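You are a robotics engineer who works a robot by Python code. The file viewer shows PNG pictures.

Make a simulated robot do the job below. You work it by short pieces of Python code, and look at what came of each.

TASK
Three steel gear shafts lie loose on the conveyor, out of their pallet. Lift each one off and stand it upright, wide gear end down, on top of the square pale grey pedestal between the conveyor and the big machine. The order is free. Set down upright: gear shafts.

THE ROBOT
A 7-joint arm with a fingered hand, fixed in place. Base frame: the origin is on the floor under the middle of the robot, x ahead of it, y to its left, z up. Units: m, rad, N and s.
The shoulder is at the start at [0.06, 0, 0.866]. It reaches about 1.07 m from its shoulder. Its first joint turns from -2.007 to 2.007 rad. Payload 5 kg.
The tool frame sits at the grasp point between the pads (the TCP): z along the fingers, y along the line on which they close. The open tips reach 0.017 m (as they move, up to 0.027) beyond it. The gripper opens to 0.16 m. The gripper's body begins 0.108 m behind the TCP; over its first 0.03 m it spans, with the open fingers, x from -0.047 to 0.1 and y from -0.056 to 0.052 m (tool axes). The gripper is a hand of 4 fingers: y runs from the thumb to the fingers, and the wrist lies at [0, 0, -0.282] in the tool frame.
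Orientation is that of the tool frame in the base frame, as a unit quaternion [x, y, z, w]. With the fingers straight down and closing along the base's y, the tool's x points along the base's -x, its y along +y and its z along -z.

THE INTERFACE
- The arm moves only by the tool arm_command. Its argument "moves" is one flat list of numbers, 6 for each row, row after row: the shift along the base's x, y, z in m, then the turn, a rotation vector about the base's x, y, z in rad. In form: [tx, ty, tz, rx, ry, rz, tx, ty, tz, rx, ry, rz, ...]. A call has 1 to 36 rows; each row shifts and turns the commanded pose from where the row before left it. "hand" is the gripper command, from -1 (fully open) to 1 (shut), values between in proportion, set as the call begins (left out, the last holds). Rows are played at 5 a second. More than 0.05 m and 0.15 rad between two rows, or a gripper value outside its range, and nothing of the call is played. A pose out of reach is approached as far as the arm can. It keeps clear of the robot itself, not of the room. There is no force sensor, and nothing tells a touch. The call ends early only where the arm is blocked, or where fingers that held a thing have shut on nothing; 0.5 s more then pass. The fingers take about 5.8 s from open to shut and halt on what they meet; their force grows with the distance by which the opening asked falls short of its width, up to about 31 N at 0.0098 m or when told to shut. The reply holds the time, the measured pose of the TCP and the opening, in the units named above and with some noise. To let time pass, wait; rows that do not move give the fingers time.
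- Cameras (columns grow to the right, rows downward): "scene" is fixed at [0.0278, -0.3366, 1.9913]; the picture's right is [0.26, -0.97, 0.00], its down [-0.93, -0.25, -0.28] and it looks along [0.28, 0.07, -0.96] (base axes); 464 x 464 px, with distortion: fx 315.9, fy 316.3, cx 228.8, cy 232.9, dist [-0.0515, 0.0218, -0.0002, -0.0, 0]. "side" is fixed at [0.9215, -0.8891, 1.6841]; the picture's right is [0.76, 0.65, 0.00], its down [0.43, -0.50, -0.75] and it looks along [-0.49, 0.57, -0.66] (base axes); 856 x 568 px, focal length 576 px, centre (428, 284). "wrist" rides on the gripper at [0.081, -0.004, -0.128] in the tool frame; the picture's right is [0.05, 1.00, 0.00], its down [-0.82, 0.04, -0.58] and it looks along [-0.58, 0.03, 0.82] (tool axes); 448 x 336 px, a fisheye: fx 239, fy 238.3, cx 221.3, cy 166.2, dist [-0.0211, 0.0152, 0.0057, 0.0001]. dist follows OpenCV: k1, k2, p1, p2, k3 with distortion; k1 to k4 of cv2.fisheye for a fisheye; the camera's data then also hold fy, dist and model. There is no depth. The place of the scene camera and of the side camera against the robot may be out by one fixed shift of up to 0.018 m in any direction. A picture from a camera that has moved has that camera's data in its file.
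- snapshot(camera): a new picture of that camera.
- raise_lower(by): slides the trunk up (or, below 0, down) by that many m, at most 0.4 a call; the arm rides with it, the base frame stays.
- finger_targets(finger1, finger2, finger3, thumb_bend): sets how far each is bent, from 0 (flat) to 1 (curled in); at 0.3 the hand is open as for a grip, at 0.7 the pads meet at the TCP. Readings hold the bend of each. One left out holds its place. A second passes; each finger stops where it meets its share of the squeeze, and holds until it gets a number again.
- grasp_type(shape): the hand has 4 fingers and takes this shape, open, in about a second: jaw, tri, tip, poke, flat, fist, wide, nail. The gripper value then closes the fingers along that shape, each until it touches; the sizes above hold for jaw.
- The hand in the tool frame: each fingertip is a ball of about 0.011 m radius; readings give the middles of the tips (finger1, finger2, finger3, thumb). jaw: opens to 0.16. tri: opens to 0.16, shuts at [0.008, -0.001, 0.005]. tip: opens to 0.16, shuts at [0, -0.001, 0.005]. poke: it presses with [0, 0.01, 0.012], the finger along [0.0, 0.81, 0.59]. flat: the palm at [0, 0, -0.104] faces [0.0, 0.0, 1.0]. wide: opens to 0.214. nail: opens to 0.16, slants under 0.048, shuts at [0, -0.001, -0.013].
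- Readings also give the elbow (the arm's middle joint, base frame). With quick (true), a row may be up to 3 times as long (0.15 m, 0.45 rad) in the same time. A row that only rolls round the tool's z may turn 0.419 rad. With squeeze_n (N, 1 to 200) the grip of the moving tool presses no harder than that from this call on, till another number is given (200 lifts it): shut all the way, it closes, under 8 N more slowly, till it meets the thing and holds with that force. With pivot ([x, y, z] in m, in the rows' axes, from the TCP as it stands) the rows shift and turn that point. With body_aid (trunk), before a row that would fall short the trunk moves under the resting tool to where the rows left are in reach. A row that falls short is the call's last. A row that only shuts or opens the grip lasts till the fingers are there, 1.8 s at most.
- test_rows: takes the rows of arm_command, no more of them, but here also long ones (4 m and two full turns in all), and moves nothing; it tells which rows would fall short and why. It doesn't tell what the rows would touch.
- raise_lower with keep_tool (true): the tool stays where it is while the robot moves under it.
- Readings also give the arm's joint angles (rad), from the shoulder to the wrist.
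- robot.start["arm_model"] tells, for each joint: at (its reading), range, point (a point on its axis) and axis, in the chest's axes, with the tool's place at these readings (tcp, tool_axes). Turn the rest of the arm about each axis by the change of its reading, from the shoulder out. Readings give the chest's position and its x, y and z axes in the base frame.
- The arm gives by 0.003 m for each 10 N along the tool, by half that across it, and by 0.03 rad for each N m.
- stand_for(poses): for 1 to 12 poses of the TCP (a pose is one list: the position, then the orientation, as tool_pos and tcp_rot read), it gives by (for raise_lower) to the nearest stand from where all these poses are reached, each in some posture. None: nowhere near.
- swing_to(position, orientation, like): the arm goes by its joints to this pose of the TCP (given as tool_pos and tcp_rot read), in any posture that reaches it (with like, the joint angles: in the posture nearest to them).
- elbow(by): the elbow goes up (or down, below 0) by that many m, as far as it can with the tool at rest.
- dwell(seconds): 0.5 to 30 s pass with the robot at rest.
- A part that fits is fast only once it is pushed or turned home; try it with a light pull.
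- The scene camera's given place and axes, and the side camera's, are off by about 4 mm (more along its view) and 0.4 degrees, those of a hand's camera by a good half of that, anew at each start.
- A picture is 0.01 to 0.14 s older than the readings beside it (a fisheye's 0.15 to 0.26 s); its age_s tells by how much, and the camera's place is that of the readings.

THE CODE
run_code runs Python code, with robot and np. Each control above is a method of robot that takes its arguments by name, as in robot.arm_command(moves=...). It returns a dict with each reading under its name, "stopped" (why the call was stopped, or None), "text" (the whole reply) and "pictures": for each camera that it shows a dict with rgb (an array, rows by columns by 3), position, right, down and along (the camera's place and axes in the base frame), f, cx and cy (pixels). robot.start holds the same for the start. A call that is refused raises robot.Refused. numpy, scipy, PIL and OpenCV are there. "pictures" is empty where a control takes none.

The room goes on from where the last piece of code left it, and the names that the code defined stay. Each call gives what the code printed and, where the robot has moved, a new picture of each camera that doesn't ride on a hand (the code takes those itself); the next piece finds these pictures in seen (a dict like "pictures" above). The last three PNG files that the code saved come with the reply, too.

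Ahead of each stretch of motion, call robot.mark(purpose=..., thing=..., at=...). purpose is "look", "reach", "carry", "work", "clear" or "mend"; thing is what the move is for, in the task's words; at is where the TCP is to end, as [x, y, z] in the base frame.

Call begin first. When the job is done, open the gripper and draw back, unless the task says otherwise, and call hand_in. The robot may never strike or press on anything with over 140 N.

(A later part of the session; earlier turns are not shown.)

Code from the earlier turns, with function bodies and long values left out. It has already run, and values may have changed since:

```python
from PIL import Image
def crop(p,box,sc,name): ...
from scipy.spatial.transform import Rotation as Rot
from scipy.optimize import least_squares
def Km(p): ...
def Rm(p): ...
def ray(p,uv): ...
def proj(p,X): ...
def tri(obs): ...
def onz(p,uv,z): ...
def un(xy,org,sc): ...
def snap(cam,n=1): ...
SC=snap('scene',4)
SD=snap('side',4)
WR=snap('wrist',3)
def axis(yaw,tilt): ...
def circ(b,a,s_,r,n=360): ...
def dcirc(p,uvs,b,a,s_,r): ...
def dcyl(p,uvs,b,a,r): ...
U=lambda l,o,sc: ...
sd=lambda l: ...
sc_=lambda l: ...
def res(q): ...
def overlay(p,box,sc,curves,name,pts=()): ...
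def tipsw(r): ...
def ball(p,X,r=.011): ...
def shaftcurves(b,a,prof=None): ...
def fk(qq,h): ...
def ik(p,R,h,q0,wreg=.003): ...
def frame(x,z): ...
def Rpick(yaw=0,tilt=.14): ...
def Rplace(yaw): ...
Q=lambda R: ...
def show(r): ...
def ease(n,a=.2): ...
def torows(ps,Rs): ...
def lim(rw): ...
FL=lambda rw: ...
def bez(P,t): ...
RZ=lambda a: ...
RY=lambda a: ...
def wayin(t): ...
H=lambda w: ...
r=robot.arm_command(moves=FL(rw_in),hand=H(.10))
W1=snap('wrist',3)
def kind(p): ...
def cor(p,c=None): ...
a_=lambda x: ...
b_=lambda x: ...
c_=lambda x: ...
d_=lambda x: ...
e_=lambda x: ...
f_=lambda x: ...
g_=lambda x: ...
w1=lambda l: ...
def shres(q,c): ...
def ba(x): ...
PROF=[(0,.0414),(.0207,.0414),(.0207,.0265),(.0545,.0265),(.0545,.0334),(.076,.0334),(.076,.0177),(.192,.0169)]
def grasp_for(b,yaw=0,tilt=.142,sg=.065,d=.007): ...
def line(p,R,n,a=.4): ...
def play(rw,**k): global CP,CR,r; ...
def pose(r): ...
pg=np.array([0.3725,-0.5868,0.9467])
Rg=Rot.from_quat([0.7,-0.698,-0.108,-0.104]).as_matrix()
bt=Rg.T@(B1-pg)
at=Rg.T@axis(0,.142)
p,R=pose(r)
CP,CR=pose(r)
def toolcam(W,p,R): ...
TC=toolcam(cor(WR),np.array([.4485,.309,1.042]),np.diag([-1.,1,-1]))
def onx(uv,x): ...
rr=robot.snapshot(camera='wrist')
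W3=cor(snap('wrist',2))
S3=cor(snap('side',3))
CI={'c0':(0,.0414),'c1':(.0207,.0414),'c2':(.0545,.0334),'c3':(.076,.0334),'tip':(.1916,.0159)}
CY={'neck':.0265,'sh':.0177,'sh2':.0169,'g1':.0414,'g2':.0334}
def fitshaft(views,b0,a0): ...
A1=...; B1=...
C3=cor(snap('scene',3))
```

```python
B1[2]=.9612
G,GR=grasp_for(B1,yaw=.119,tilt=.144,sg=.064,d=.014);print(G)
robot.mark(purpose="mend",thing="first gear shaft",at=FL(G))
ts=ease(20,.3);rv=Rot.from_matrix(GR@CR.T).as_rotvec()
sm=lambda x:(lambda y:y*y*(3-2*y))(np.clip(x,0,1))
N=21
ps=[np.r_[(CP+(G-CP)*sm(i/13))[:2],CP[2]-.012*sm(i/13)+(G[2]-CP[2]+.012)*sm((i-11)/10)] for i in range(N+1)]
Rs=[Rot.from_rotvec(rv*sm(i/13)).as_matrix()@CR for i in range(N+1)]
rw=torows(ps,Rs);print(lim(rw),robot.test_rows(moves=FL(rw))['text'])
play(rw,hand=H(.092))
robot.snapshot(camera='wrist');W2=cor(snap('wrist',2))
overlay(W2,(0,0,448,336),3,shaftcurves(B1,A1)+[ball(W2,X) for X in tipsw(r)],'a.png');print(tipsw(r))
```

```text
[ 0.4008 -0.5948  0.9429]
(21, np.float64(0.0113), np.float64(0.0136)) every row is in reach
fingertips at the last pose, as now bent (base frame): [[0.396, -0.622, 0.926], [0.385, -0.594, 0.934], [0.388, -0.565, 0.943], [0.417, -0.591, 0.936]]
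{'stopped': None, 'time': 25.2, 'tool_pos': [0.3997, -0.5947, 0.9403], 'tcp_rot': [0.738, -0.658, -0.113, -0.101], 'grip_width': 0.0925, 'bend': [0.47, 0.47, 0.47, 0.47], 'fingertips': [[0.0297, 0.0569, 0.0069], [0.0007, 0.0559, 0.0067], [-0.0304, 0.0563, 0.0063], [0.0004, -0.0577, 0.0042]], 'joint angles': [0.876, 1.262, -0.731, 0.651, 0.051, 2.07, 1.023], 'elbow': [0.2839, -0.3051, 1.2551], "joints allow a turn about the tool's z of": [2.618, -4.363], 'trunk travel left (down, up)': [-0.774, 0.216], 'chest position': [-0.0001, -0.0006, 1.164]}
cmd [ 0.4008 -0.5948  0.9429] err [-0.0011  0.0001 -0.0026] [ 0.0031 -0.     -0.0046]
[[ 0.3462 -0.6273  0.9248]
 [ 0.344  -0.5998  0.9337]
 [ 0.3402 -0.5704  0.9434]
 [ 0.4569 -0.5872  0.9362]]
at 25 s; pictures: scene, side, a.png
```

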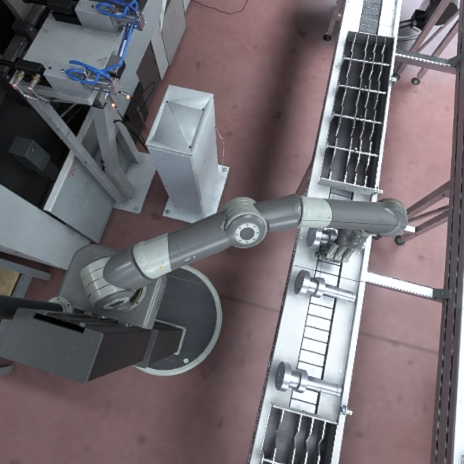

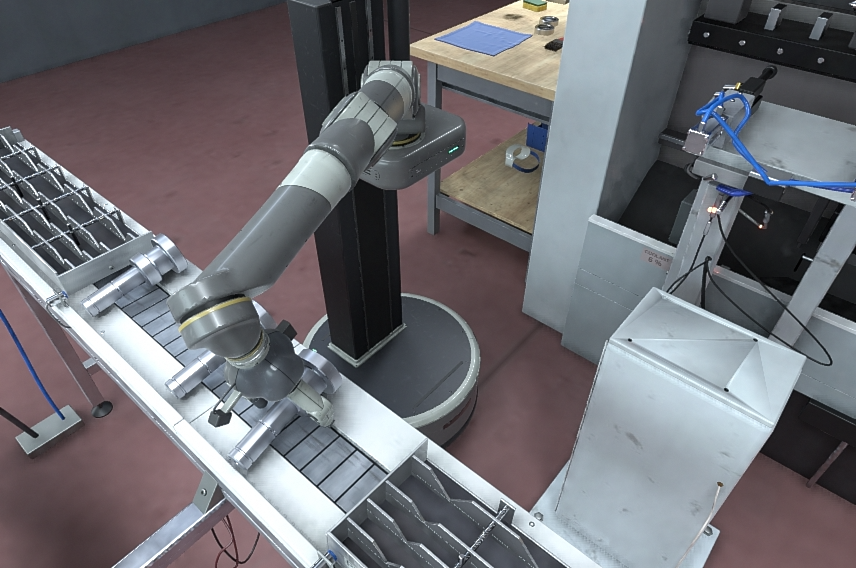

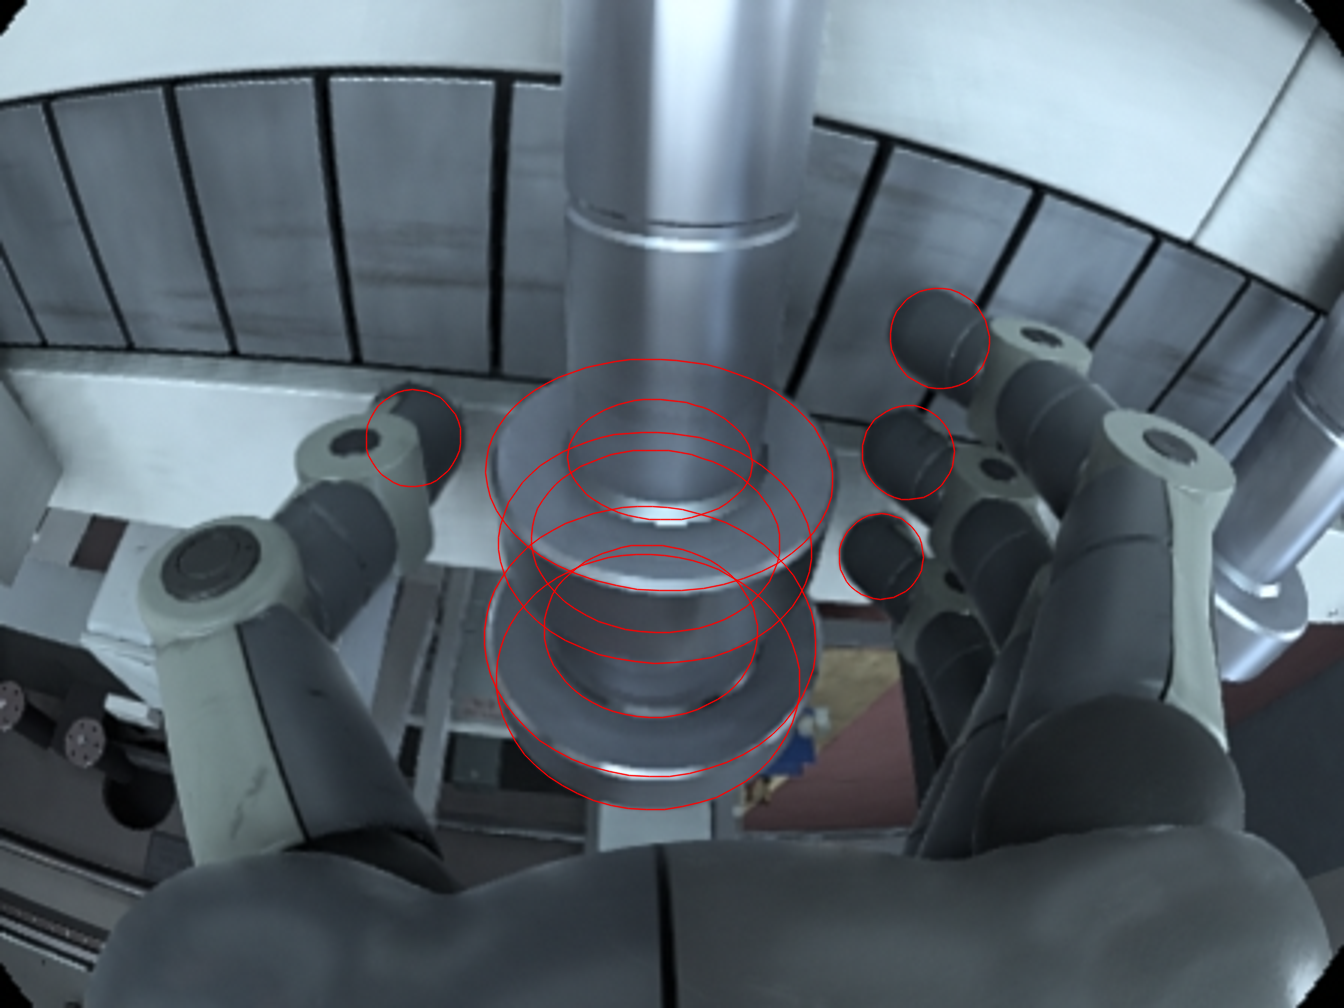

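```python
CP=CP+[-.0007,.0005,-.0027]
def brief(r): print(r['time'],r['stopped'],'err',np.array(r['tool_pos'])-CP,Rot.from_matrix(pose(r)[1]@CR.T).as_rotvec(),'y',np.array(r['fingertips'])[:,1],'z',np.array(r['fingertips'])[:,2],r['bend'])
def playq(rw,**k):
    global CP,CR,r
    rw=np.atleast_2d(np.array(rw,float))
    r=robot.arm_command(moves=FL(rw),**k)
    for x in rw: CP=CP+x[:3];CR=Rot.from_rotvec(x[3:]).as_matrix()@CR
    brief(r);return r
playq(np.zeros((2,6)),hand=1)
y0=np.array(r['fingertips'])[:,1];ims=[snap('wrist')['rgb']]
pg,Rg=pose(r);bt=Rg.T@(B1-pg);at=Rg.T@A1;print(bt,at)
robot.mark(purpose="carry",thing="first gear shaft",at=[0.925,0.125,0.866])
for i in range(3):
    playq([[0,0.0003,.002,0,0,0]]*3);ims.append(snap('wrist')['rgb'])
    if r['stopped'] or np.abs(np.array(r['fingertips'])[:,1]-y0).max()>.005: break
while len(ims)<4: ims.append(ims[-1]*0)
Image.fromarray(np.vstack([np.hstack([i[40:300,60:400] for i in ims[:2]]),np.hstack([i[40:300,60:400] for i in ims[2:]])])).resize((1360,1040),Image.BICUBIC).save('a.png')
```

```text
29.2 None err [ 0.0019 -0.0001 -0.0013] [ 0.0046 -0.0017 -0.002 ] y [ 0.0071  0.0333  0.027  -0.0422] z [0.0044 0.0054 0.0062 0.003 ] [0.71, 0.59, 0.62, 0.55]
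[-0.0664  0.0003 -0.0024] [ 0.9874 -0.0019 -0.1581]
30.1 None err [ 0.0015 -0.0008 -0.0069] [ 0.009   0.0001 -0.0031] y [ 0.0069  0.0333  0.0284 -0.0422] z [0.0063 0.0054 0.0056 0.003 ] [0.71, 0.59, 0.61, 0.55]
31.2 None err [ 0.0016 -0.0012 -0.0099] [ 0.0045  0.0045 -0.0053] y [ 0.0079  0.0338  0.0283 -0.0422] z [0.0054 0.0067 0.007  0.003 ] [0.71, 0.58, 0.61, 0.55]
32.9 None err [-0.0004  0.0003 -0.0009] [ 0.006   0.0032 -0.0055] y [ 0.0079  0.0338  0.0283 -0.0407] z [0.0054 0.0067 0.007  0.0036] [0.71, 0.58, 0.61, 0.55]
at 33 s; pictures: scene, side, a.png
```

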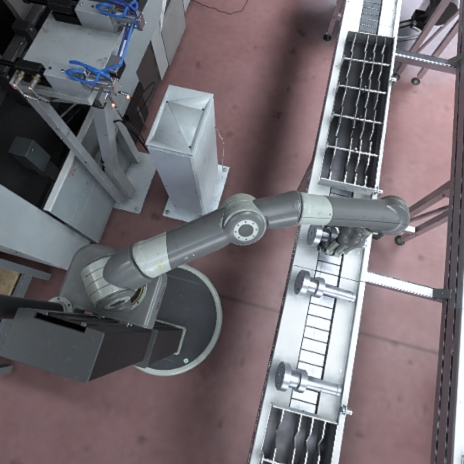

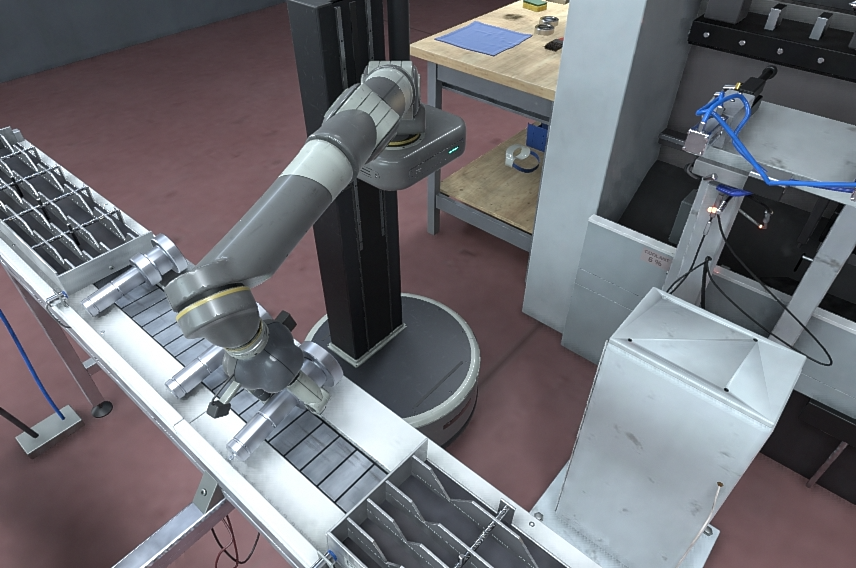

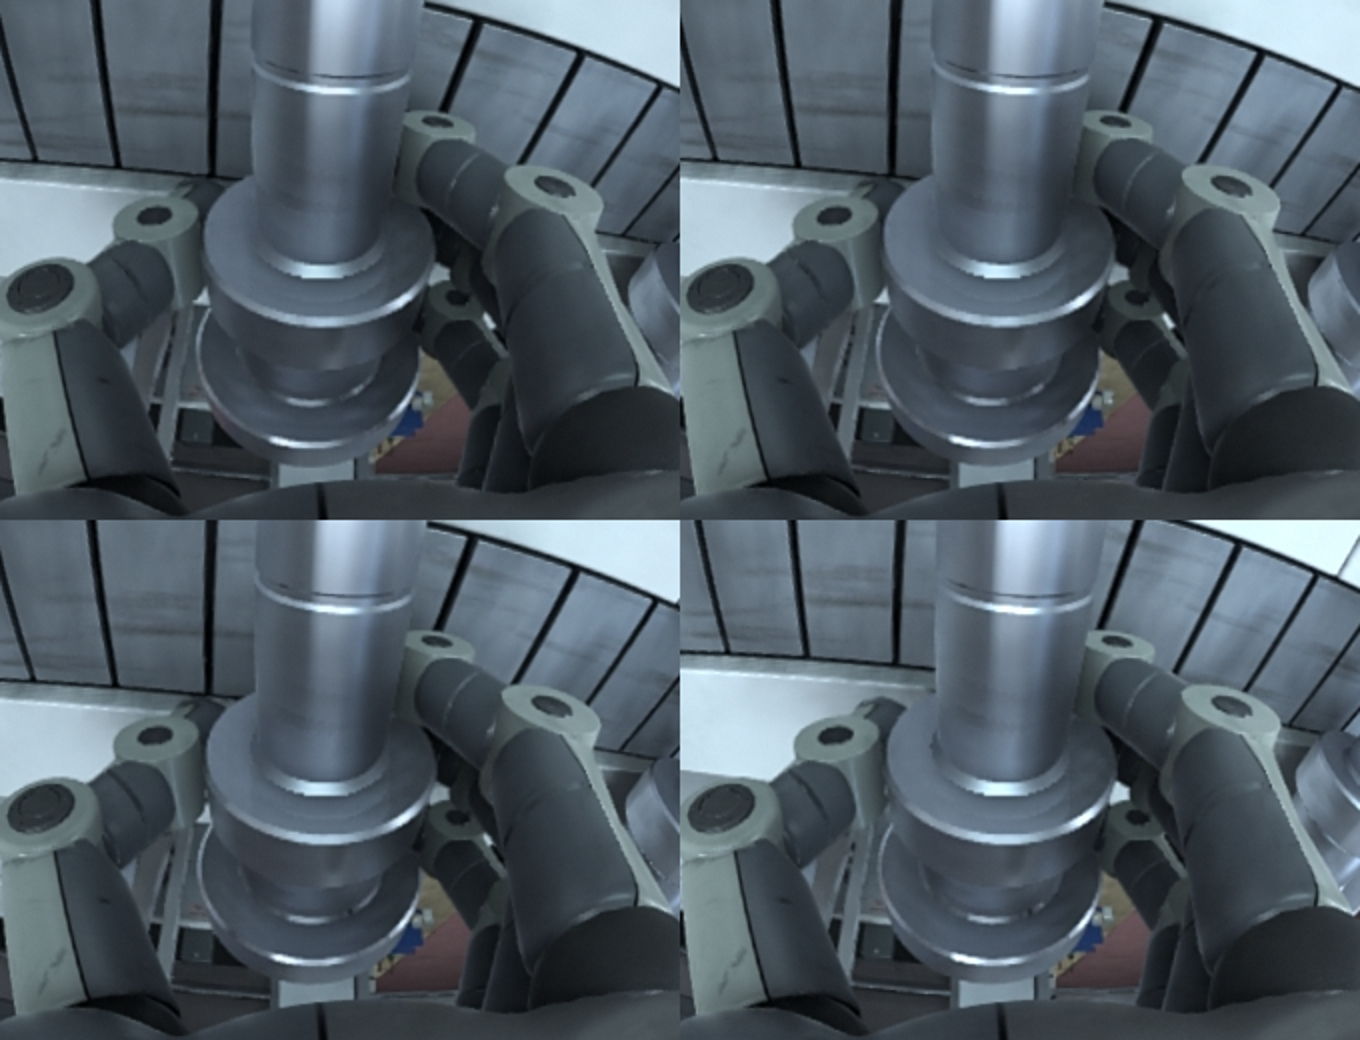

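```python
for nm,a,b in[('cyl',(697,142),(98,101)),('light',(712,210),(113,105)),('loop',(830,362),(154,83))]: print(nm,tri([(cor(SD),a),(cor(SC),b)]))
B2=np.array([.2265,-.5225,.960]);B3=np.array([-.067,-.5225,.960])
def cloud(b,a): return np.vstack([circ(np.array(b),np.array(a),s_,r_,24) for s_,r_ in PROF+[(.11,.0177),(.15,.017)]])
def segd(P,A,B):
    D=B-A;t=np.clip((P-A)@D/(D@D),0,1);return np.linalg.norm(P-A-t[:,None]*D,axis=1).min()
def sim(ps,Rs,q0,obst,every=3,held=True):
    qq=np.array(q0);mx=0
    for i,(p,R) in enumerate(zip(ps,Rs)):
        qn,e=ik(p,R,1.164,qq,.001);dq=np.abs(qn-qq).max();mx=max(mx,dq);qq=qn;pts=fk(qq,1.164)[2]
        if i%every==0 or i==len(ps)-1:
            low=cloud(p+R@bt,R@at)[:,2].min()
            print(i,p.round(3),qq.round(2),'dq %.2f e %.4f low %.3f hand %.3f wrist %.3f fore %.3f'%(dq,e,low,segd(obst,p-R[:,2]*.1,p-R[:,2]*.2)-.065,segd(obst,p-R[:,2]*.22,pts[5])-.08,segd(obst,pts[4],pts[5])-.07))
    print('maxdq',mx)
# orientation as heading and pitch of the shaft
def upright(psi,at):
    z=np.array([0,0,1.])-at*at[2];z/=np.linalg.norm(z);F=np.c_[z,np.cross(at,z),at];return RZ(psi)@F.T
def Rhp(psi,th,at): return RZ(psi)@RY(th)@upright(0,at)
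psi0=-np.pi/2+.119;th0=np.pi/2+.144
print(Rot.from_matrix(Rhp(psi0,th0,at)@CR.T).as_rotvec())
def phase1(psi0,psi1,pend,n=36):
    dR=Rot.from_matrix(CR@Rhp(psi0,th0,at).T).as_rotvec();ps=[];Rs=[]
    for t in ease(n,.2):
        u=np.clip(t,0,1)
        ps.append(bez([CP,CP+[0,.003,.035],(CP+pend)/2+[0,0,.03],pend],t))
        Rs.append(Rot.from_rotvec(dR*(1-u)).as_matrix()@Rhp(psi0+(psi1-psi0)*u,th0*(1-u),at))
    return ps,Rs
ob=np.vstack([cloud(B2,axis(0,.144)),cloud(B3,axis(0,.144))])
for psi1,pe in[(-.8,[.45,-.57,1.03]),(-.4,[.48,-.56,1.04]),(-.1,[.5,-.56,1.06]),(-1.45,[.42,-.57,1.02])]:
    print('psi1',psi1);ps,Rs=phase1(psi0,psi1,np.array(pe));sim(ps,Rs,r['joint angles'],ob,4)
```

```text
cyl (array([0.6349, 0.2884, 1.1114]), [0.011977550632109053, 0.011977550632109042])
light (array([0.7131, 0.3092, 0.9749]), [0.0017369811198055486, 0.0017369811198056986])
loop (array([1.0528, 0.3154, 0.7254]), [0.000495216092731029, 0.0004952160927307796])
[ 0.0016  0.0008 -0.0018]
psi1 -0.8
0 [ 0.4   -0.592  0.958] [ 0.87  1.23 -0.73  0.67  0.03  2.09  1.01] dq 0.02 e 0.0000 low 0.936 hand 0.109 wrist 0.178 fore 0.216
4 [ 0.4   -0.591  0.964] [ 0.78  1.14 -0.76  0.87  0.11  1.88  1.04] dq 0.09 e 0.0000 low 0.938 hand 0.112 wrist 0.181 fore 0.233
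8 [ 0.402 -0.59   0.976] [ 0.61  0.98 -0.82  1.2   0.27  1.47  1.07] dq 0.10 e 0.0000 low 0.938 hand 0.112 wrist 0.179 fore 0.240
12 [ 0.406 -0.588  0.989] [ 0.47  0.84 -0.85  1.48  0.43  1.07  1.06] dq 0.10 e 0.0000 low 0.938 hand 0.111 wrist 0.173 fore 0.232
16 [ 0.412 -0.585  1.   ] [ 0.41  0.7  -0.81  1.71  0.64  0.66  0.98] dq 0.10 e 0.0000 low 0.940 hand 0.108 wrist 0.162 fore 0.219
20 [ 0.42  -0.582  1.01 ] [ 0.61  0.52 -0.47  1.91  0.97  0.19  0.69] dq 0.16 e 0.0000 low 0.943 hand 0.102 wrist 0.146 fore 0.201
24 [ 0.428 -0.579  1.018] [ 0.29  0.64 -0.87  2.06  2.21  0.53 -0.6 ] dq 0.14 e 0.0000 low 0.948 hand 0.095 wrist 0.126 fore 0.178
28 [ 0.437 -0.575  1.025] [ 0.22  0.78 -0.96  2.16  2.42  0.97 -0.97] dq 0.11 e 0.0000 low 0.954 hand 0.085 wrist 0.101 fore 0.149
32 [ 0.446 -0.572  1.029] [ 0.25  0.92 -0.94  2.19  2.49  1.38 -1.19] dq 0.09 e 0.0000 low 0.961 hand 0.071 wrist 0.074 fore 0.119
36 [ 0.45 -0.57  1.03] [ 0.27  0.99 -0.92  2.19  2.5   1.56 -1.27] dq 0.01 e 0.0000 low 0.965 hand 0.063 wrist 0.062 fore 0.106
maxdq 0.5841825276071622
psi1 -0.4
0 [ 0.4   -0.592  0.958] [ 0.87  1.23 -0.73  0.67  0.03  2.09  1.01] dq 0.02 e 0.0000 low 0.936 hand 0.109 wrist 0.178 fore 0.216
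4 [ 0.4   -0.591  0.964] [ 0.78  1.14 -0.76  0.87  0.11  1.88  1.02] dq 0.09 e 0.0000 low 0.938 hand 0.112 wrist 0.182 fore 0.234
8 [ 0.404 -0.589  0.977] [ 0.62  0.97 -0.8   1.2   0.26  1.46  1.01] dq 0.11 e 0.0000 low 0.938 hand 0.113 wrist 0.180 fore 0.241
12 [ 0.41  -0.586  0.99 ] [ 0.5   0.82 -0.8   1.48  0.42  1.06  0.94] dq 0.10 e 0.0000 low 0.939 hand 0.113 wrist 0.173 fore 0.232
16 [ 0.42  -0.583  1.002] [ 0.5   0.66 -0.71  1.71  0.65  0.67  0.76] dq 0.10 e 0.0000 low 0.942 hand 0.110 wrist 0.160 fore 0.216
20 [ 0.431 -0.578  1.014] [ 0.78  0.5  -0.33  1.89  1.13  0.31  0.23] dq 0.21 e 0.0000 low 0.947 hand 0.105 wrist 0.140 fore 0.192
24 [ 0.445 -0.573  1.024] [ 0.8   0.5  -0.35  2.01  1.95  0.54 -0.82] dq 0.16 e 0.0000 low 0.953 hand 0.098 wrist 0.113 fore 0.159
28 [ 0.459 -0.568  1.032] [ 0.85  0.57 -0.36  2.06  2.02  0.96 -1.23] dq 0.10 e 0.0000 low 0.961 hand 0.081 wrist 0.078 fore 0.116
32 [ 0.474 -0.562  1.038] [ 0.95  0.68 -0.3   2.04  1.92  1.34 -1.48] dq 0.08 e 0.0000 low 0.971 hand 0.052 wrist 0.039 fore 0.067
36 [ 0.48 -0.56  1.04] [ 1.    0.74 -0.26  2.    1.85  1.49 -1.57] dq 0.01 e 0.0000 low 0.975 hand 0.037 wrist 0.021 fore 0.044
maxdq 0.33054894065000373
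psi1 -0.1
0 [ 0.4   -0.592  0.958] [ 0.87  1.23 -0.73  0.67  0.03  2.09  1.01] dq 0.02 e 0.0000 low 0.936 hand 0.109 wrist 0.178 fore 0.216
4 [ 0.401 -0.591  0.964] [ 0.78  1.14 -0.75  0.86  0.1   1.88  1.01] dq 0.09 e 0.0000 low 0.938 hand 0.113 wrist 0.182 fore 0.234
8 [ 0.404 -0.589  0.977] [ 0.62  0.97 -0.79  1.2   0.24  1.46  0.97] dq 0.11 e 0.0000 low 0.939 hand 0.114 wrist 0.181 fore 0.242
12 [ 0.413 -0.586  0.992] [ 0.53  0.8  -0.77  1.47  0.41  1.06  0.86] dq 0.10 e 0.0000 low 0.942 hand 0.115 wrist 0.175 fore 0.233
16 [ 0.424 -0.583  1.007] [ 0.57  0.63 -0.64  1.69  0.64  0.7   0.61] dq 0.08 e 0.0000 low 0.947 hand 0.114 wrist 0.161 fore 0.216
20 [ 0.439 -0.578  1.022] [ 0.83  0.51 -0.32  1.85  1.09  0.48  0.03] dq 0.19 e 0.0000 low 0.954 hand 0.110 wrist 0.140 fore 0.190
24 [ 0.456 -0.573  1.035] [ 1.01  0.51 -0.17  1.92  1.56  0.65 -0.72] dq 0.15 e 0.0000 low 0.964 hand 0.105 wrist 0.111 fore 0.154
28 [ 0.474 -0.568  1.047] [ 1.14  0.59 -0.1   1.91  1.59  0.99 -1.12] dq 0.09 e 0.0000 low 0.976 hand 0.086 wrist 0.075 fore 0.107
32 [ 0.492 -0.562  1.056] [ 1.25  0.72 -0.02  1.82  1.47  1.3  -1.33] dq 0.07 e 0.0000 low 0.989 hand 0.058 wrist 0.039 fore 0.056
36 [ 0.5  -0.56  1.06] [ 1.29  0.79  0.02  1.75  1.4   1.43 -1.4 ] dq 0.01 e 0.0000 low 0.995 hand 0.047 wrist 0.022 fore 0.034
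maxdq 0.21276064950775186
psi1 -1.45
0 [ 0.4   -0.592  0.958] [ 0.87  1.23 -0.73  0.67  0.03  2.09  1.01] dq 0.02 e 0.0000 low 0.936 hand 0.109 wrist 0.178 fore 0.216
4 [ 0.4   -0.591  0.964] [ 0.78  1.14 -0.77  0.87  0.13  1.88  1.06] dq 0.08 e 0.0000 low 0.938 hand 0.111 wrist 0.180 fore 0.232
8 [ 0.401 -0.59   0.976] [ 0.6   0.99 -0.85  1.2   0.3   1.48  1.16] dq 0.10 e 0.0000 low 0.937 hand 0.111 wrist 0.178 fore 0.239
12 [ 0.403 -0.588  0.987] [ 0.42  0.88 -0.93  1.47  0.45  1.1   1.25] dq 0.09 e 0.0000 low 0.937 hand 0.111 wrist 0.175 fore 0.235
16 [ 0.405 -0.585  0.997] [ 0.26  0.81 -0.99  1.69  0.61  0.73  1.31] dq 0.09 e 0.0000 low 0.937 hand 0.110 wrist 0.171 fore 0.230
20 [ 0.408 -0.582  1.006] [ 0.15  0.76 -0.99  1.87  0.79  0.34  1.36] dq 0.10 e 0.0000 low 0.939 hand 0.108 wrist 0.167 fore 0.225
24 [ 0.411 -0.579  1.013] [ 0.16  0.68 -0.84  2.    0.91 -0.12  1.46] dq 0.12 e 0.0000 low 0.942 hand 0.106 wrist 0.161 fore 0.220
28 [ 0.415 -0.575  1.017] [ 0.16  0.71 -0.74  2.09  0.93 -0.54  1.72] dq 0.09 e 0.0000 low 0.947 hand 0.103 wrist 0.156 fore 0.214
32 [ 0.418 -0.572  1.02 ] [ 0.11  0.83 -0.72  2.12  1.04 -0.85  1.93] dq 0.07 e 0.0000 low 0.952 hand 0.100 wrist 0.150 fore 0.209
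36 [ 0.42 -0.57  1.02] [ 0.09  0.91 -0.73  2.12  1.11 -0.97  2.02] dq 0.01 e 0.0000 low 0.955 hand 0.100 wrist 0.148 fore 0.206
maxdq 0.12061142801324376
at 33 s; pictures: none, as the robot has not moved
```

```python
print('pallet bolt',onz(cor(W1),un((65,160),(0,0),3),.932),onz(cor(W1),un((120,393),(0,0),3),.966))
from scipy.interpolate import PchipInterpolator as PI
def path(knots,ts):
    # knots: rows t,x,y,z,psi,th
    K=np.array(knots,float);f=PI(K[:,0],K[:,1:]);V=f(ts)
    return [v[:3] for v in V],[Rhp(v[3],v[4],at) for v in V]
KN1=[[0,*CP,psi0,th0],[.25,.415,-.592,.992,-1.0,1.38],[.5,.445,-.592,1.014,-.55,1.0],[.75,.48,-.59,1.024,-.3,.55],[1,.51,-.58,1.03,-.3,.1]]
ps,Rs=path(KN1,np.linspace(0,1,41));sim(ps,Rs,r['joint angles'],ob,2)
```

```text
pallet bolt [ 0.6143 -0.626   0.932 ] [ 0.6117 -0.5253  0.966 ]
0 [ 0.4   -0.592  0.958] [ 0.87  1.23 -0.73  0.67  0.03  2.1   1.01] dq 0.02 e 0.0000 low 0.936 hand 0.109 wrist 0.178 fore 0.216
2 [ 0.402 -0.592  0.966] [ 0.81  1.17 -0.74  0.78  0.06  1.96  0.97] dq 0.07 e 0.0000 low 0.941 hand 0.116 wrist 0.187 fore 0.233
4 [ 0.405 -0.592  0.973] [ 0.76  1.11 -0.75  0.89  0.09  1.83  0.94] dq 0.07 e 0.0000 low 0.946 hand 0.121 wrist 0.191 fore 0.246
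6 [ 0.408 -0.592  0.98 ] [ 0.71  1.05 -0.75  1.    0.12  1.69  0.9 ] dq 0.07 e 0.0000 low 0.948 hand 0.124 wrist 0.195 fore 0.254
8 [ 0.411 -0.592  0.986] [ 0.67  0.99 -0.75  1.1   0.16  1.56  0.86] dq 0.07 e 0.0000 low 0.950 hand 0.127 wrist 0.196 fore 0.258
10 [ 0.415 -0.592  0.992] [ 0.64  0.93 -0.74  1.19  0.21  1.43  0.8 ] dq 0.07 e 0.0000 low 0.952 hand 0.129 wrist 0.196 fore 0.257
12 [ 0.42  -0.592  0.997] [ 0.62  0.87 -0.72  1.28  0.26  1.3   0.73] dq 0.06 e 0.0000 low 0.953 hand 0.131 wrist 0.195 fore 0.254
14 [ 0.425 -0.592  1.002] [ 0.62  0.81 -0.68  1.36  0.31  1.18  0.65] dq 0.06 e 0.0000 low 0.954 hand 0.132 wrist 0.192 fore 0.250
16 [ 0.432 -0.592  1.007] [ 0.63  0.76 -0.64  1.42  0.38  1.07  0.54] dq 0.05 e 0.0000 low 0.955 hand 0.133 wrist 0.187 fore 0.244
18 [ 0.438 -0.592  1.011] [ 0.67  0.71 -0.58  1.48  0.45  0.98  0.43] dq 0.06 e 0.0000 low 0.955 hand 0.133 wrist 0.181 fore 0.235
20 [ 0.445 -0.592  1.014] [ 0.72  0.67 -0.51  1.54  0.55  0.89  0.3 ] dq 0.07 e 0.0000 low 0.955 hand 0.132 wrist 0.173 fore 0.224
22 [ 0.452 -0.592  1.017] [ 0.79  0.64 -0.43  1.59  0.66  0.83  0.14] dq 0.08 e 0.0000 low 0.954 hand 0.130 wrist 0.162 fore 0.211
24 [ 0.459 -0.592  1.019] [ 0.87  0.62 -0.33  1.62  0.78  0.79 -0.04] dq 0.10 e 0.0000 low 0.954 hand 0.128 wrist 0.150 fore 0.196
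26 [ 0.466 -0.591  1.021] [ 0.96  0.62 -0.24  1.65  0.92  0.78 -0.24] dq 0.10 e 0.0000 low 0.953 hand 0.125 wrist 0.137 fore 0.179
28 [ 0.473 -0.591  1.022] [ 1.04  0.62 -0.16  1.68  1.05  0.78 -0.44] dq 0.10 e 0.0000 low 0.953 hand 0.120 wrist 0.122 fore 0.160
30 [ 0.48  -0.59   1.024] [ 1.11  0.63 -0.1   1.71  1.19  0.8  -0.62] dq 0.09 e 0.0000 low 0.954 hand 0.113 wrist 0.107 fore 0.142
32 [ 0.486 -0.589  1.025] [ 1.15  0.64 -0.05  1.75  1.34  0.83 -0.8 ] dq 0.09 e 0.0000 low 0.954 hand 0.103 wrist 0.092 fore 0.122
34 [ 0.493 -0.587  1.027] [ 1.19  0.66 -0.01  1.78  1.47  0.88 -0.97] dq 0.08 e 0.0000 low 0.956 hand 0.090 wrist 0.076 fore 0.102
36 [ 0.499 -0.585  1.028] [ 1.22  0.69  0.02  1.8   1.57  0.95 -1.12] dq 0.08 e 0.0000 low 0.958 hand 0.076 wrist 0.060 fore 0.080
38 [ 0.504 -0.583  1.029] [ 1.25  0.72  0.05  1.82  1.64  1.04 -1.27] dq 0.07 e 0.0000 low 0.960 hand 0.063 wrist 0.043 fore 0.059
40 [ 0.51 -0.58  1.03] [ 1.28  0.76  0.08  1.83  1.69  1.14 -1.4 ] dq 0.06 e 0.0000 low 0.962 hand 0.051 wrist 0.025 fore 0.037
maxdq 0.10019339561433413
at 33 s; pictures: none, as the robot has not moved
```

```python
KN1=[[0,*CP,psi0,th0],[.25,.413,-.592,.987,-1.0,1.38],[.5,.44,-.592,1.005,-.55,1.0],[.75,.475,-.59,1.016,-.3,.55],[1,.51,-.585,1.025,-.3,.1]]
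ps,Rs=path(KN1,.75*ease(30,.25));Rs[0]=CR;rw=torows(ps,Rs);print(lim(rw),robot.test_rows(moves=FL(rw))['text'])
ref=snap('wrist')['rgb']
playq(rw);print(r['joint angles'])
def cmp(a,b,name='a.png'): Image.fromarray(np.hstack([a[0:300,60:400],b[0:300,60:400]])).resize((1700,750),Image.BICUBIC).save(name)
robot.snapshot(camera='wrist');cmp(ref,snap('wrist')['rgb'])
```

```text
(30, np.float64(0.0046), np.float64(0.0751)) every row is in reach
fingertips at the last pose, as now bent (base frame): [[0.496, -0.605, 1.035], [0.47, -0.624, 1.011], [0.453, -0.613, 0.988], [0.49, -0.552, 1.014]]
39.3 None err [-0.0022 -0.0017  0.0112] [-0.0083 -0.0031 -0.0022] y [-0.0085  0.0109 -0.0085 -0.0057] z [ 0.0005  0.0046 -0.0003 -0.0034] [0.77, 0.7, 0.77, 0.69]
[1.141, 0.625, -0.07, 1.724, 1.192, 0.789, -0.637]
at 39 s; pictures: scene, side, a.png
```

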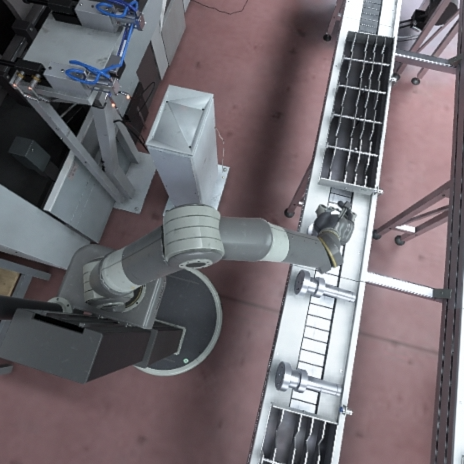

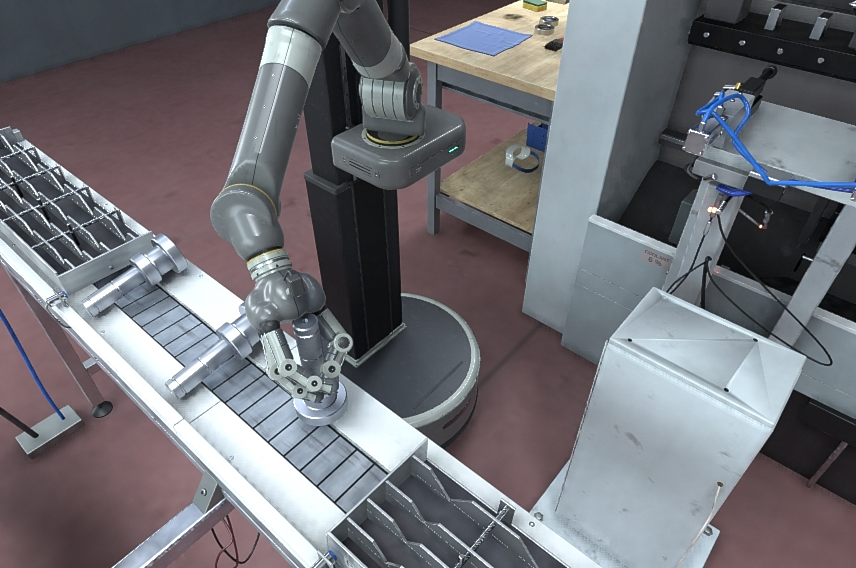

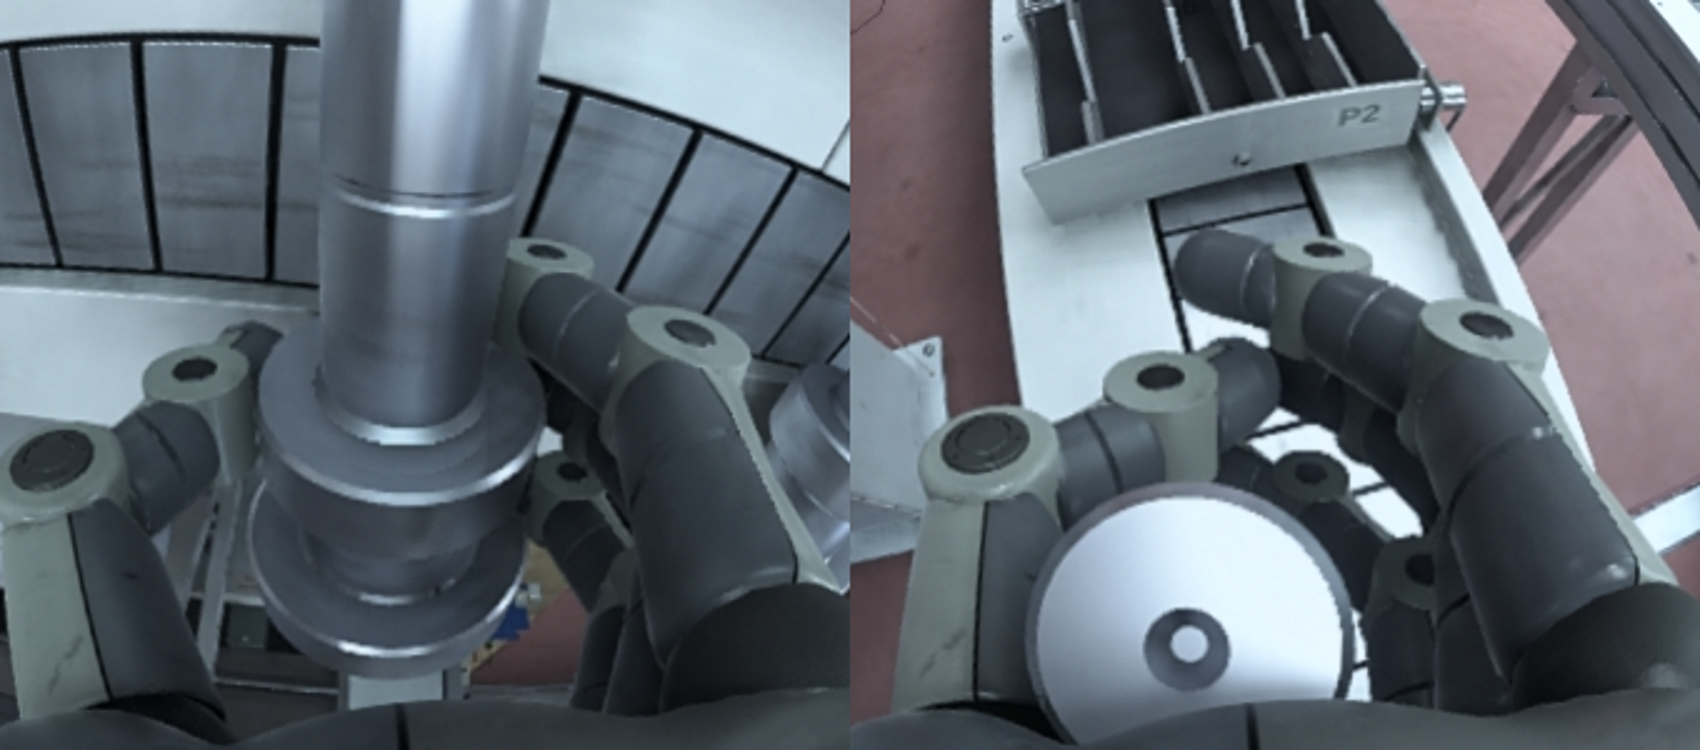

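```python
show(r)
W4=cor(snap('wrist',2));S4=cor(snap('side',3));C4=cor(snap('scene',2))
crop(S4,(240,270,370,440),7,'a.png');crop(W4,(0,0,448,336),3,'b.png');crop(C4,(295,185,375,260),12,'c.png')
```

```text
{'stopped': None, 'time': 39.3, 'tool_pos': [0.4728, -0.5917, 1.0272], 'tcp_rot': [0.897, -0.136, 0.415, 0.066], 'grip_width': 0.003, 'bend': [0.77, 0.7, 0.77, 0.69], 'fingertips': [[0.0296, -0.0085, 0.0005], [0.0004, 0.0109, 0.0046], [-0.0303, -0.0085, -0.0003], [0.0002, -0.0057, -0.0034]], 'joint angles': [1.141, 0.625, -0.07, 1.724, 1.192, 0.789, -0.637], 'elbow': [0.1619, -0.2347, 1.4535], "joints allow a turn about the tool's z of": [3.665, -3.84], 'trunk travel left (down, up)': [-0.774, 0.216], 'chest position': [-0.0019, 0.0001, 1.1651]}
at 39 s; pictures: a.png, b.png, c.png
```

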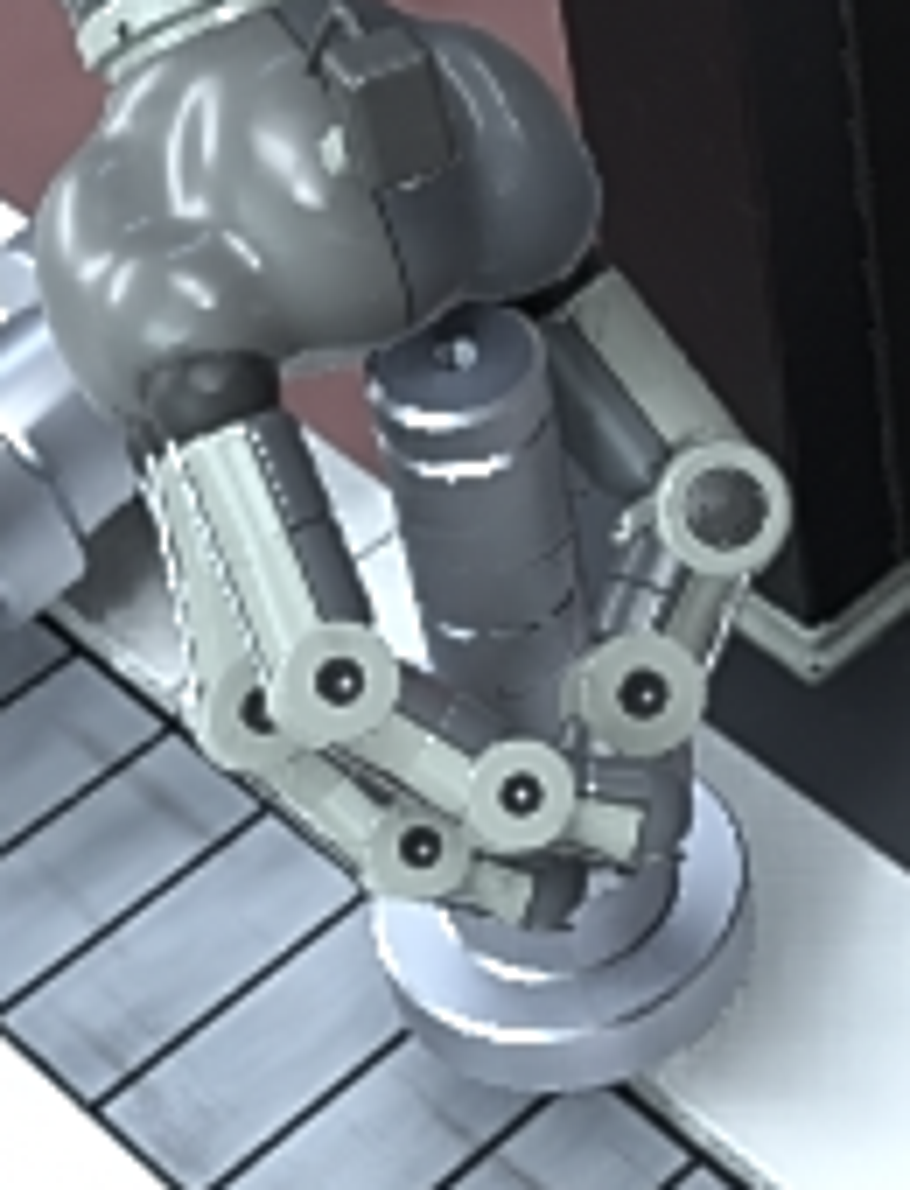

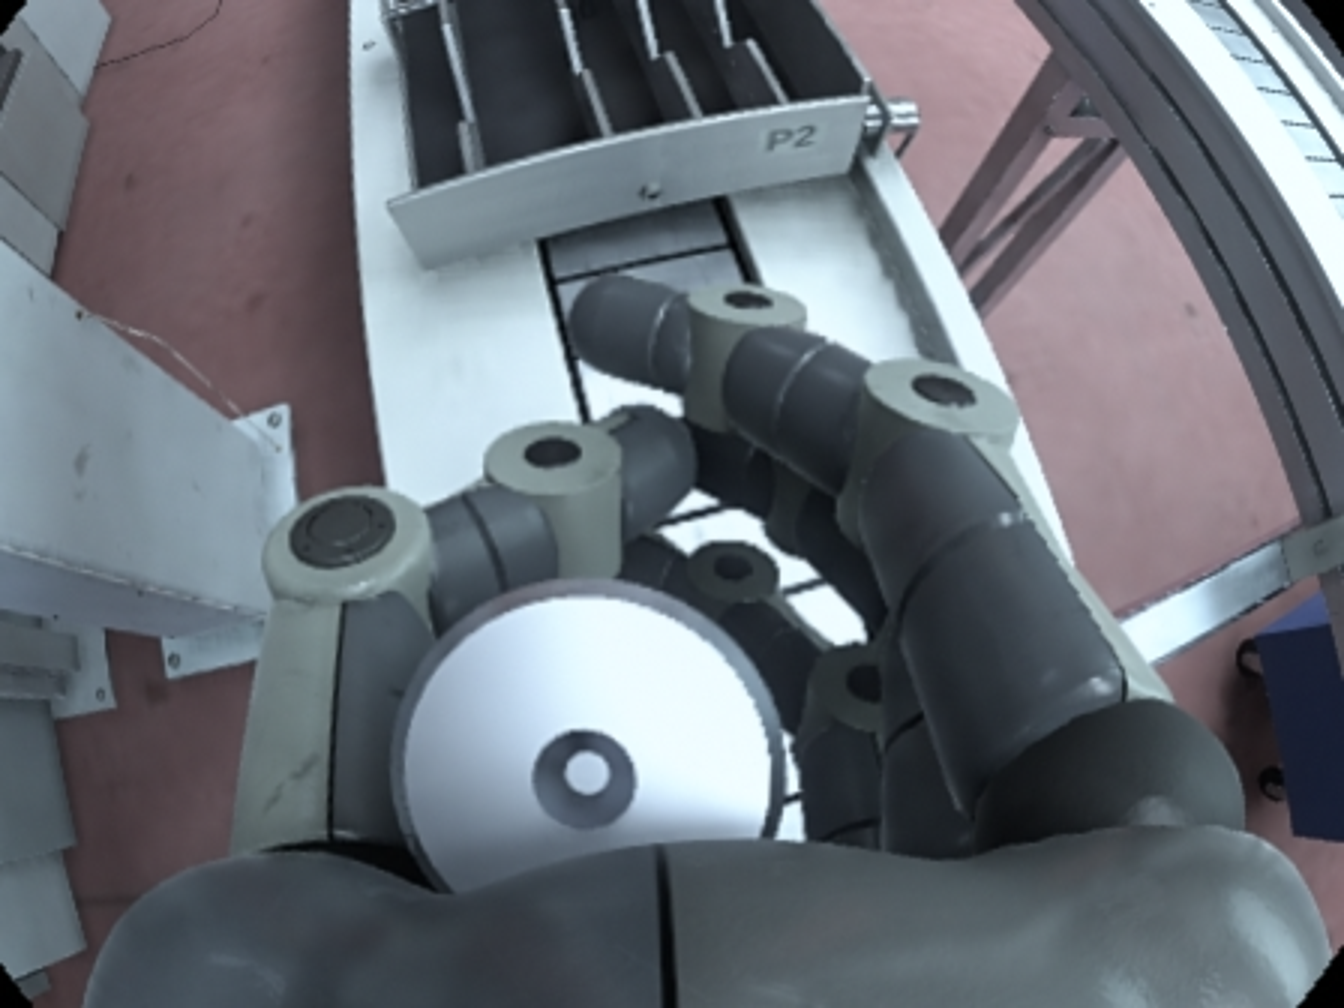

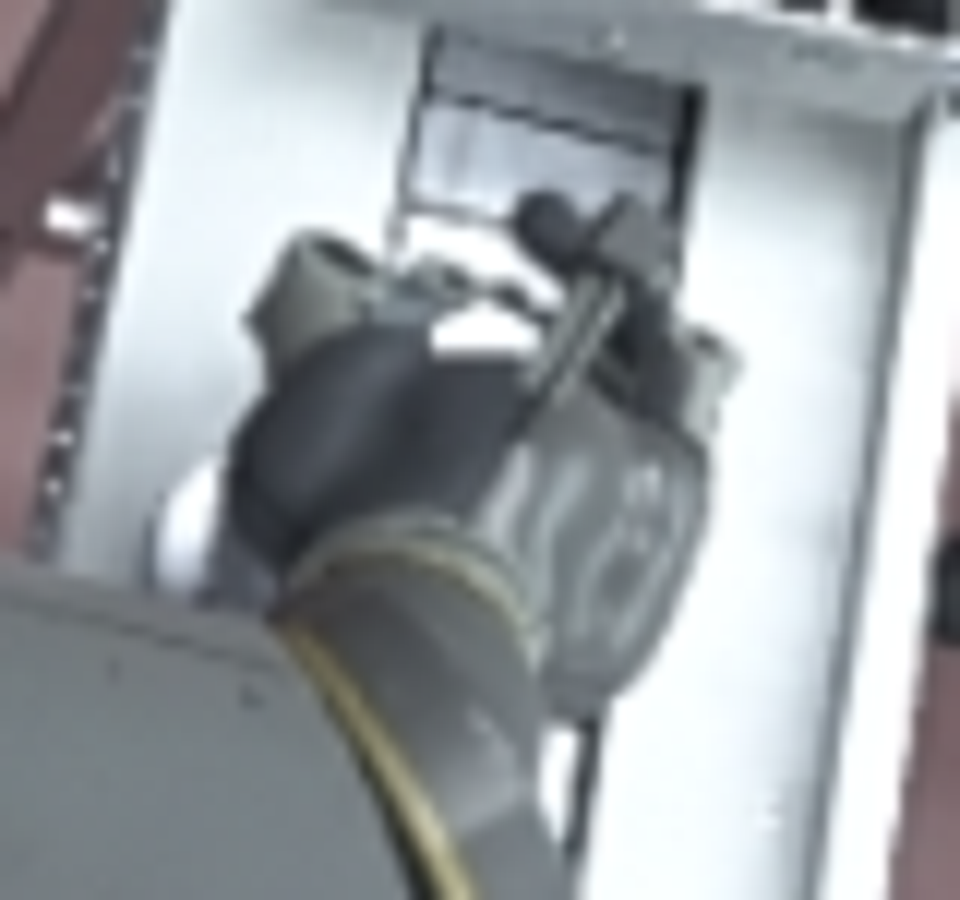

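```python
CI['tipo']=(.190,.0166)
B1,A1=fitshaft([(W4,(0,0),3,{'tipo':[(392,770),(420,665),(490,602),(580,578),(690,605),(765,680),(787,770),(440,885)]}),
(S4,(240,270),7,{'c0':[(450,1062),(560,1090),(660,1062),(740,990),(762,930)],'c1':[(372,910),(400,975),(470,1025),(540,1035),(650,1005),(730,935),(748,860),(715,795)],'tipo':[(365,385),(400,422),(460,425),(520,395),(545,345),(490,308)],'sh2':[(390,490),(420,620),(560,450),(578,570)]})],[.42,-.57,.916],[0,0,1])
print('tipc',tri([(W4,un((585,778),(0,0),3)),(S4,un((455,355),(240,270),7))]),B1+A1*.1916)
p,R=pose(r);print('in tool',R.T@(B1+A1*.1916-p),R.T@(B1+A1*.076-p),R.T@A1)
overlay(S4,(240,270,370,440),7,shaftcurves(B1,A1)+[ball(S4,X) for X in tipsw(r)],'a.png')
T4=toolcam(S4,p,R);T4w=toolcam(W4,p,R)
for nm,a,b in[('f1 dj',(521,795),(748,300)),('f1 kj',(340,682),(943,390)),('th dj',(642,695),(552,452)),('th kj',(725,505),(342,532)),('f1 base',(205,385),(1130,810))]:
    print(nm,tri([(T4,un(a,(240,270),7)),(T4w,un(b,(0,0),3))]))
# conveyor edge features
for nm,wv,sv in[('slat',(552,280),None)]: pass
```

```text
base [ 0.4239 -0.5648  0.9217] axis [-0.0112 -0.0109  0.9999] yaw -0.8002806696828656 tilt -1.5551794635199991 rms 0.5776762901448053
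tipc (array([ 0.4218, -0.566 ,  1.112 ]), [0.0006621047908240673, 0.0006621047908240546]) [ 0.4218 -0.5669  1.1133]
in tool [ 0.0294 -0.008  -0.0985] [-0.0582 -0.0102 -0.0231] [ 0.7577  0.0193 -0.6523]
f1 dj (array([ 0.0388,  0.013 , -0.0124]), [0.0009017317167821392, 0.0009017317167821478])
f1 kj (array([ 0.04  ,  0.0367, -0.0461]), [0.0007757439433235085, 0.0007757439433235049])
th dj (array([ 0.0112, -0.0211, -0.0205]), [8.097797046723875e-05, 8.097797046725265e-05])
th kj (array([ 0.0133, -0.0511, -0.0492]), [0.00046363237727850283, 0.0004636323772784823])
f1 base (array([ 0.0334,  0.0374, -0.1084]), [0.0016822841153060566, 0.0016822841153060432])
at 39 s; pictures: a.png
```

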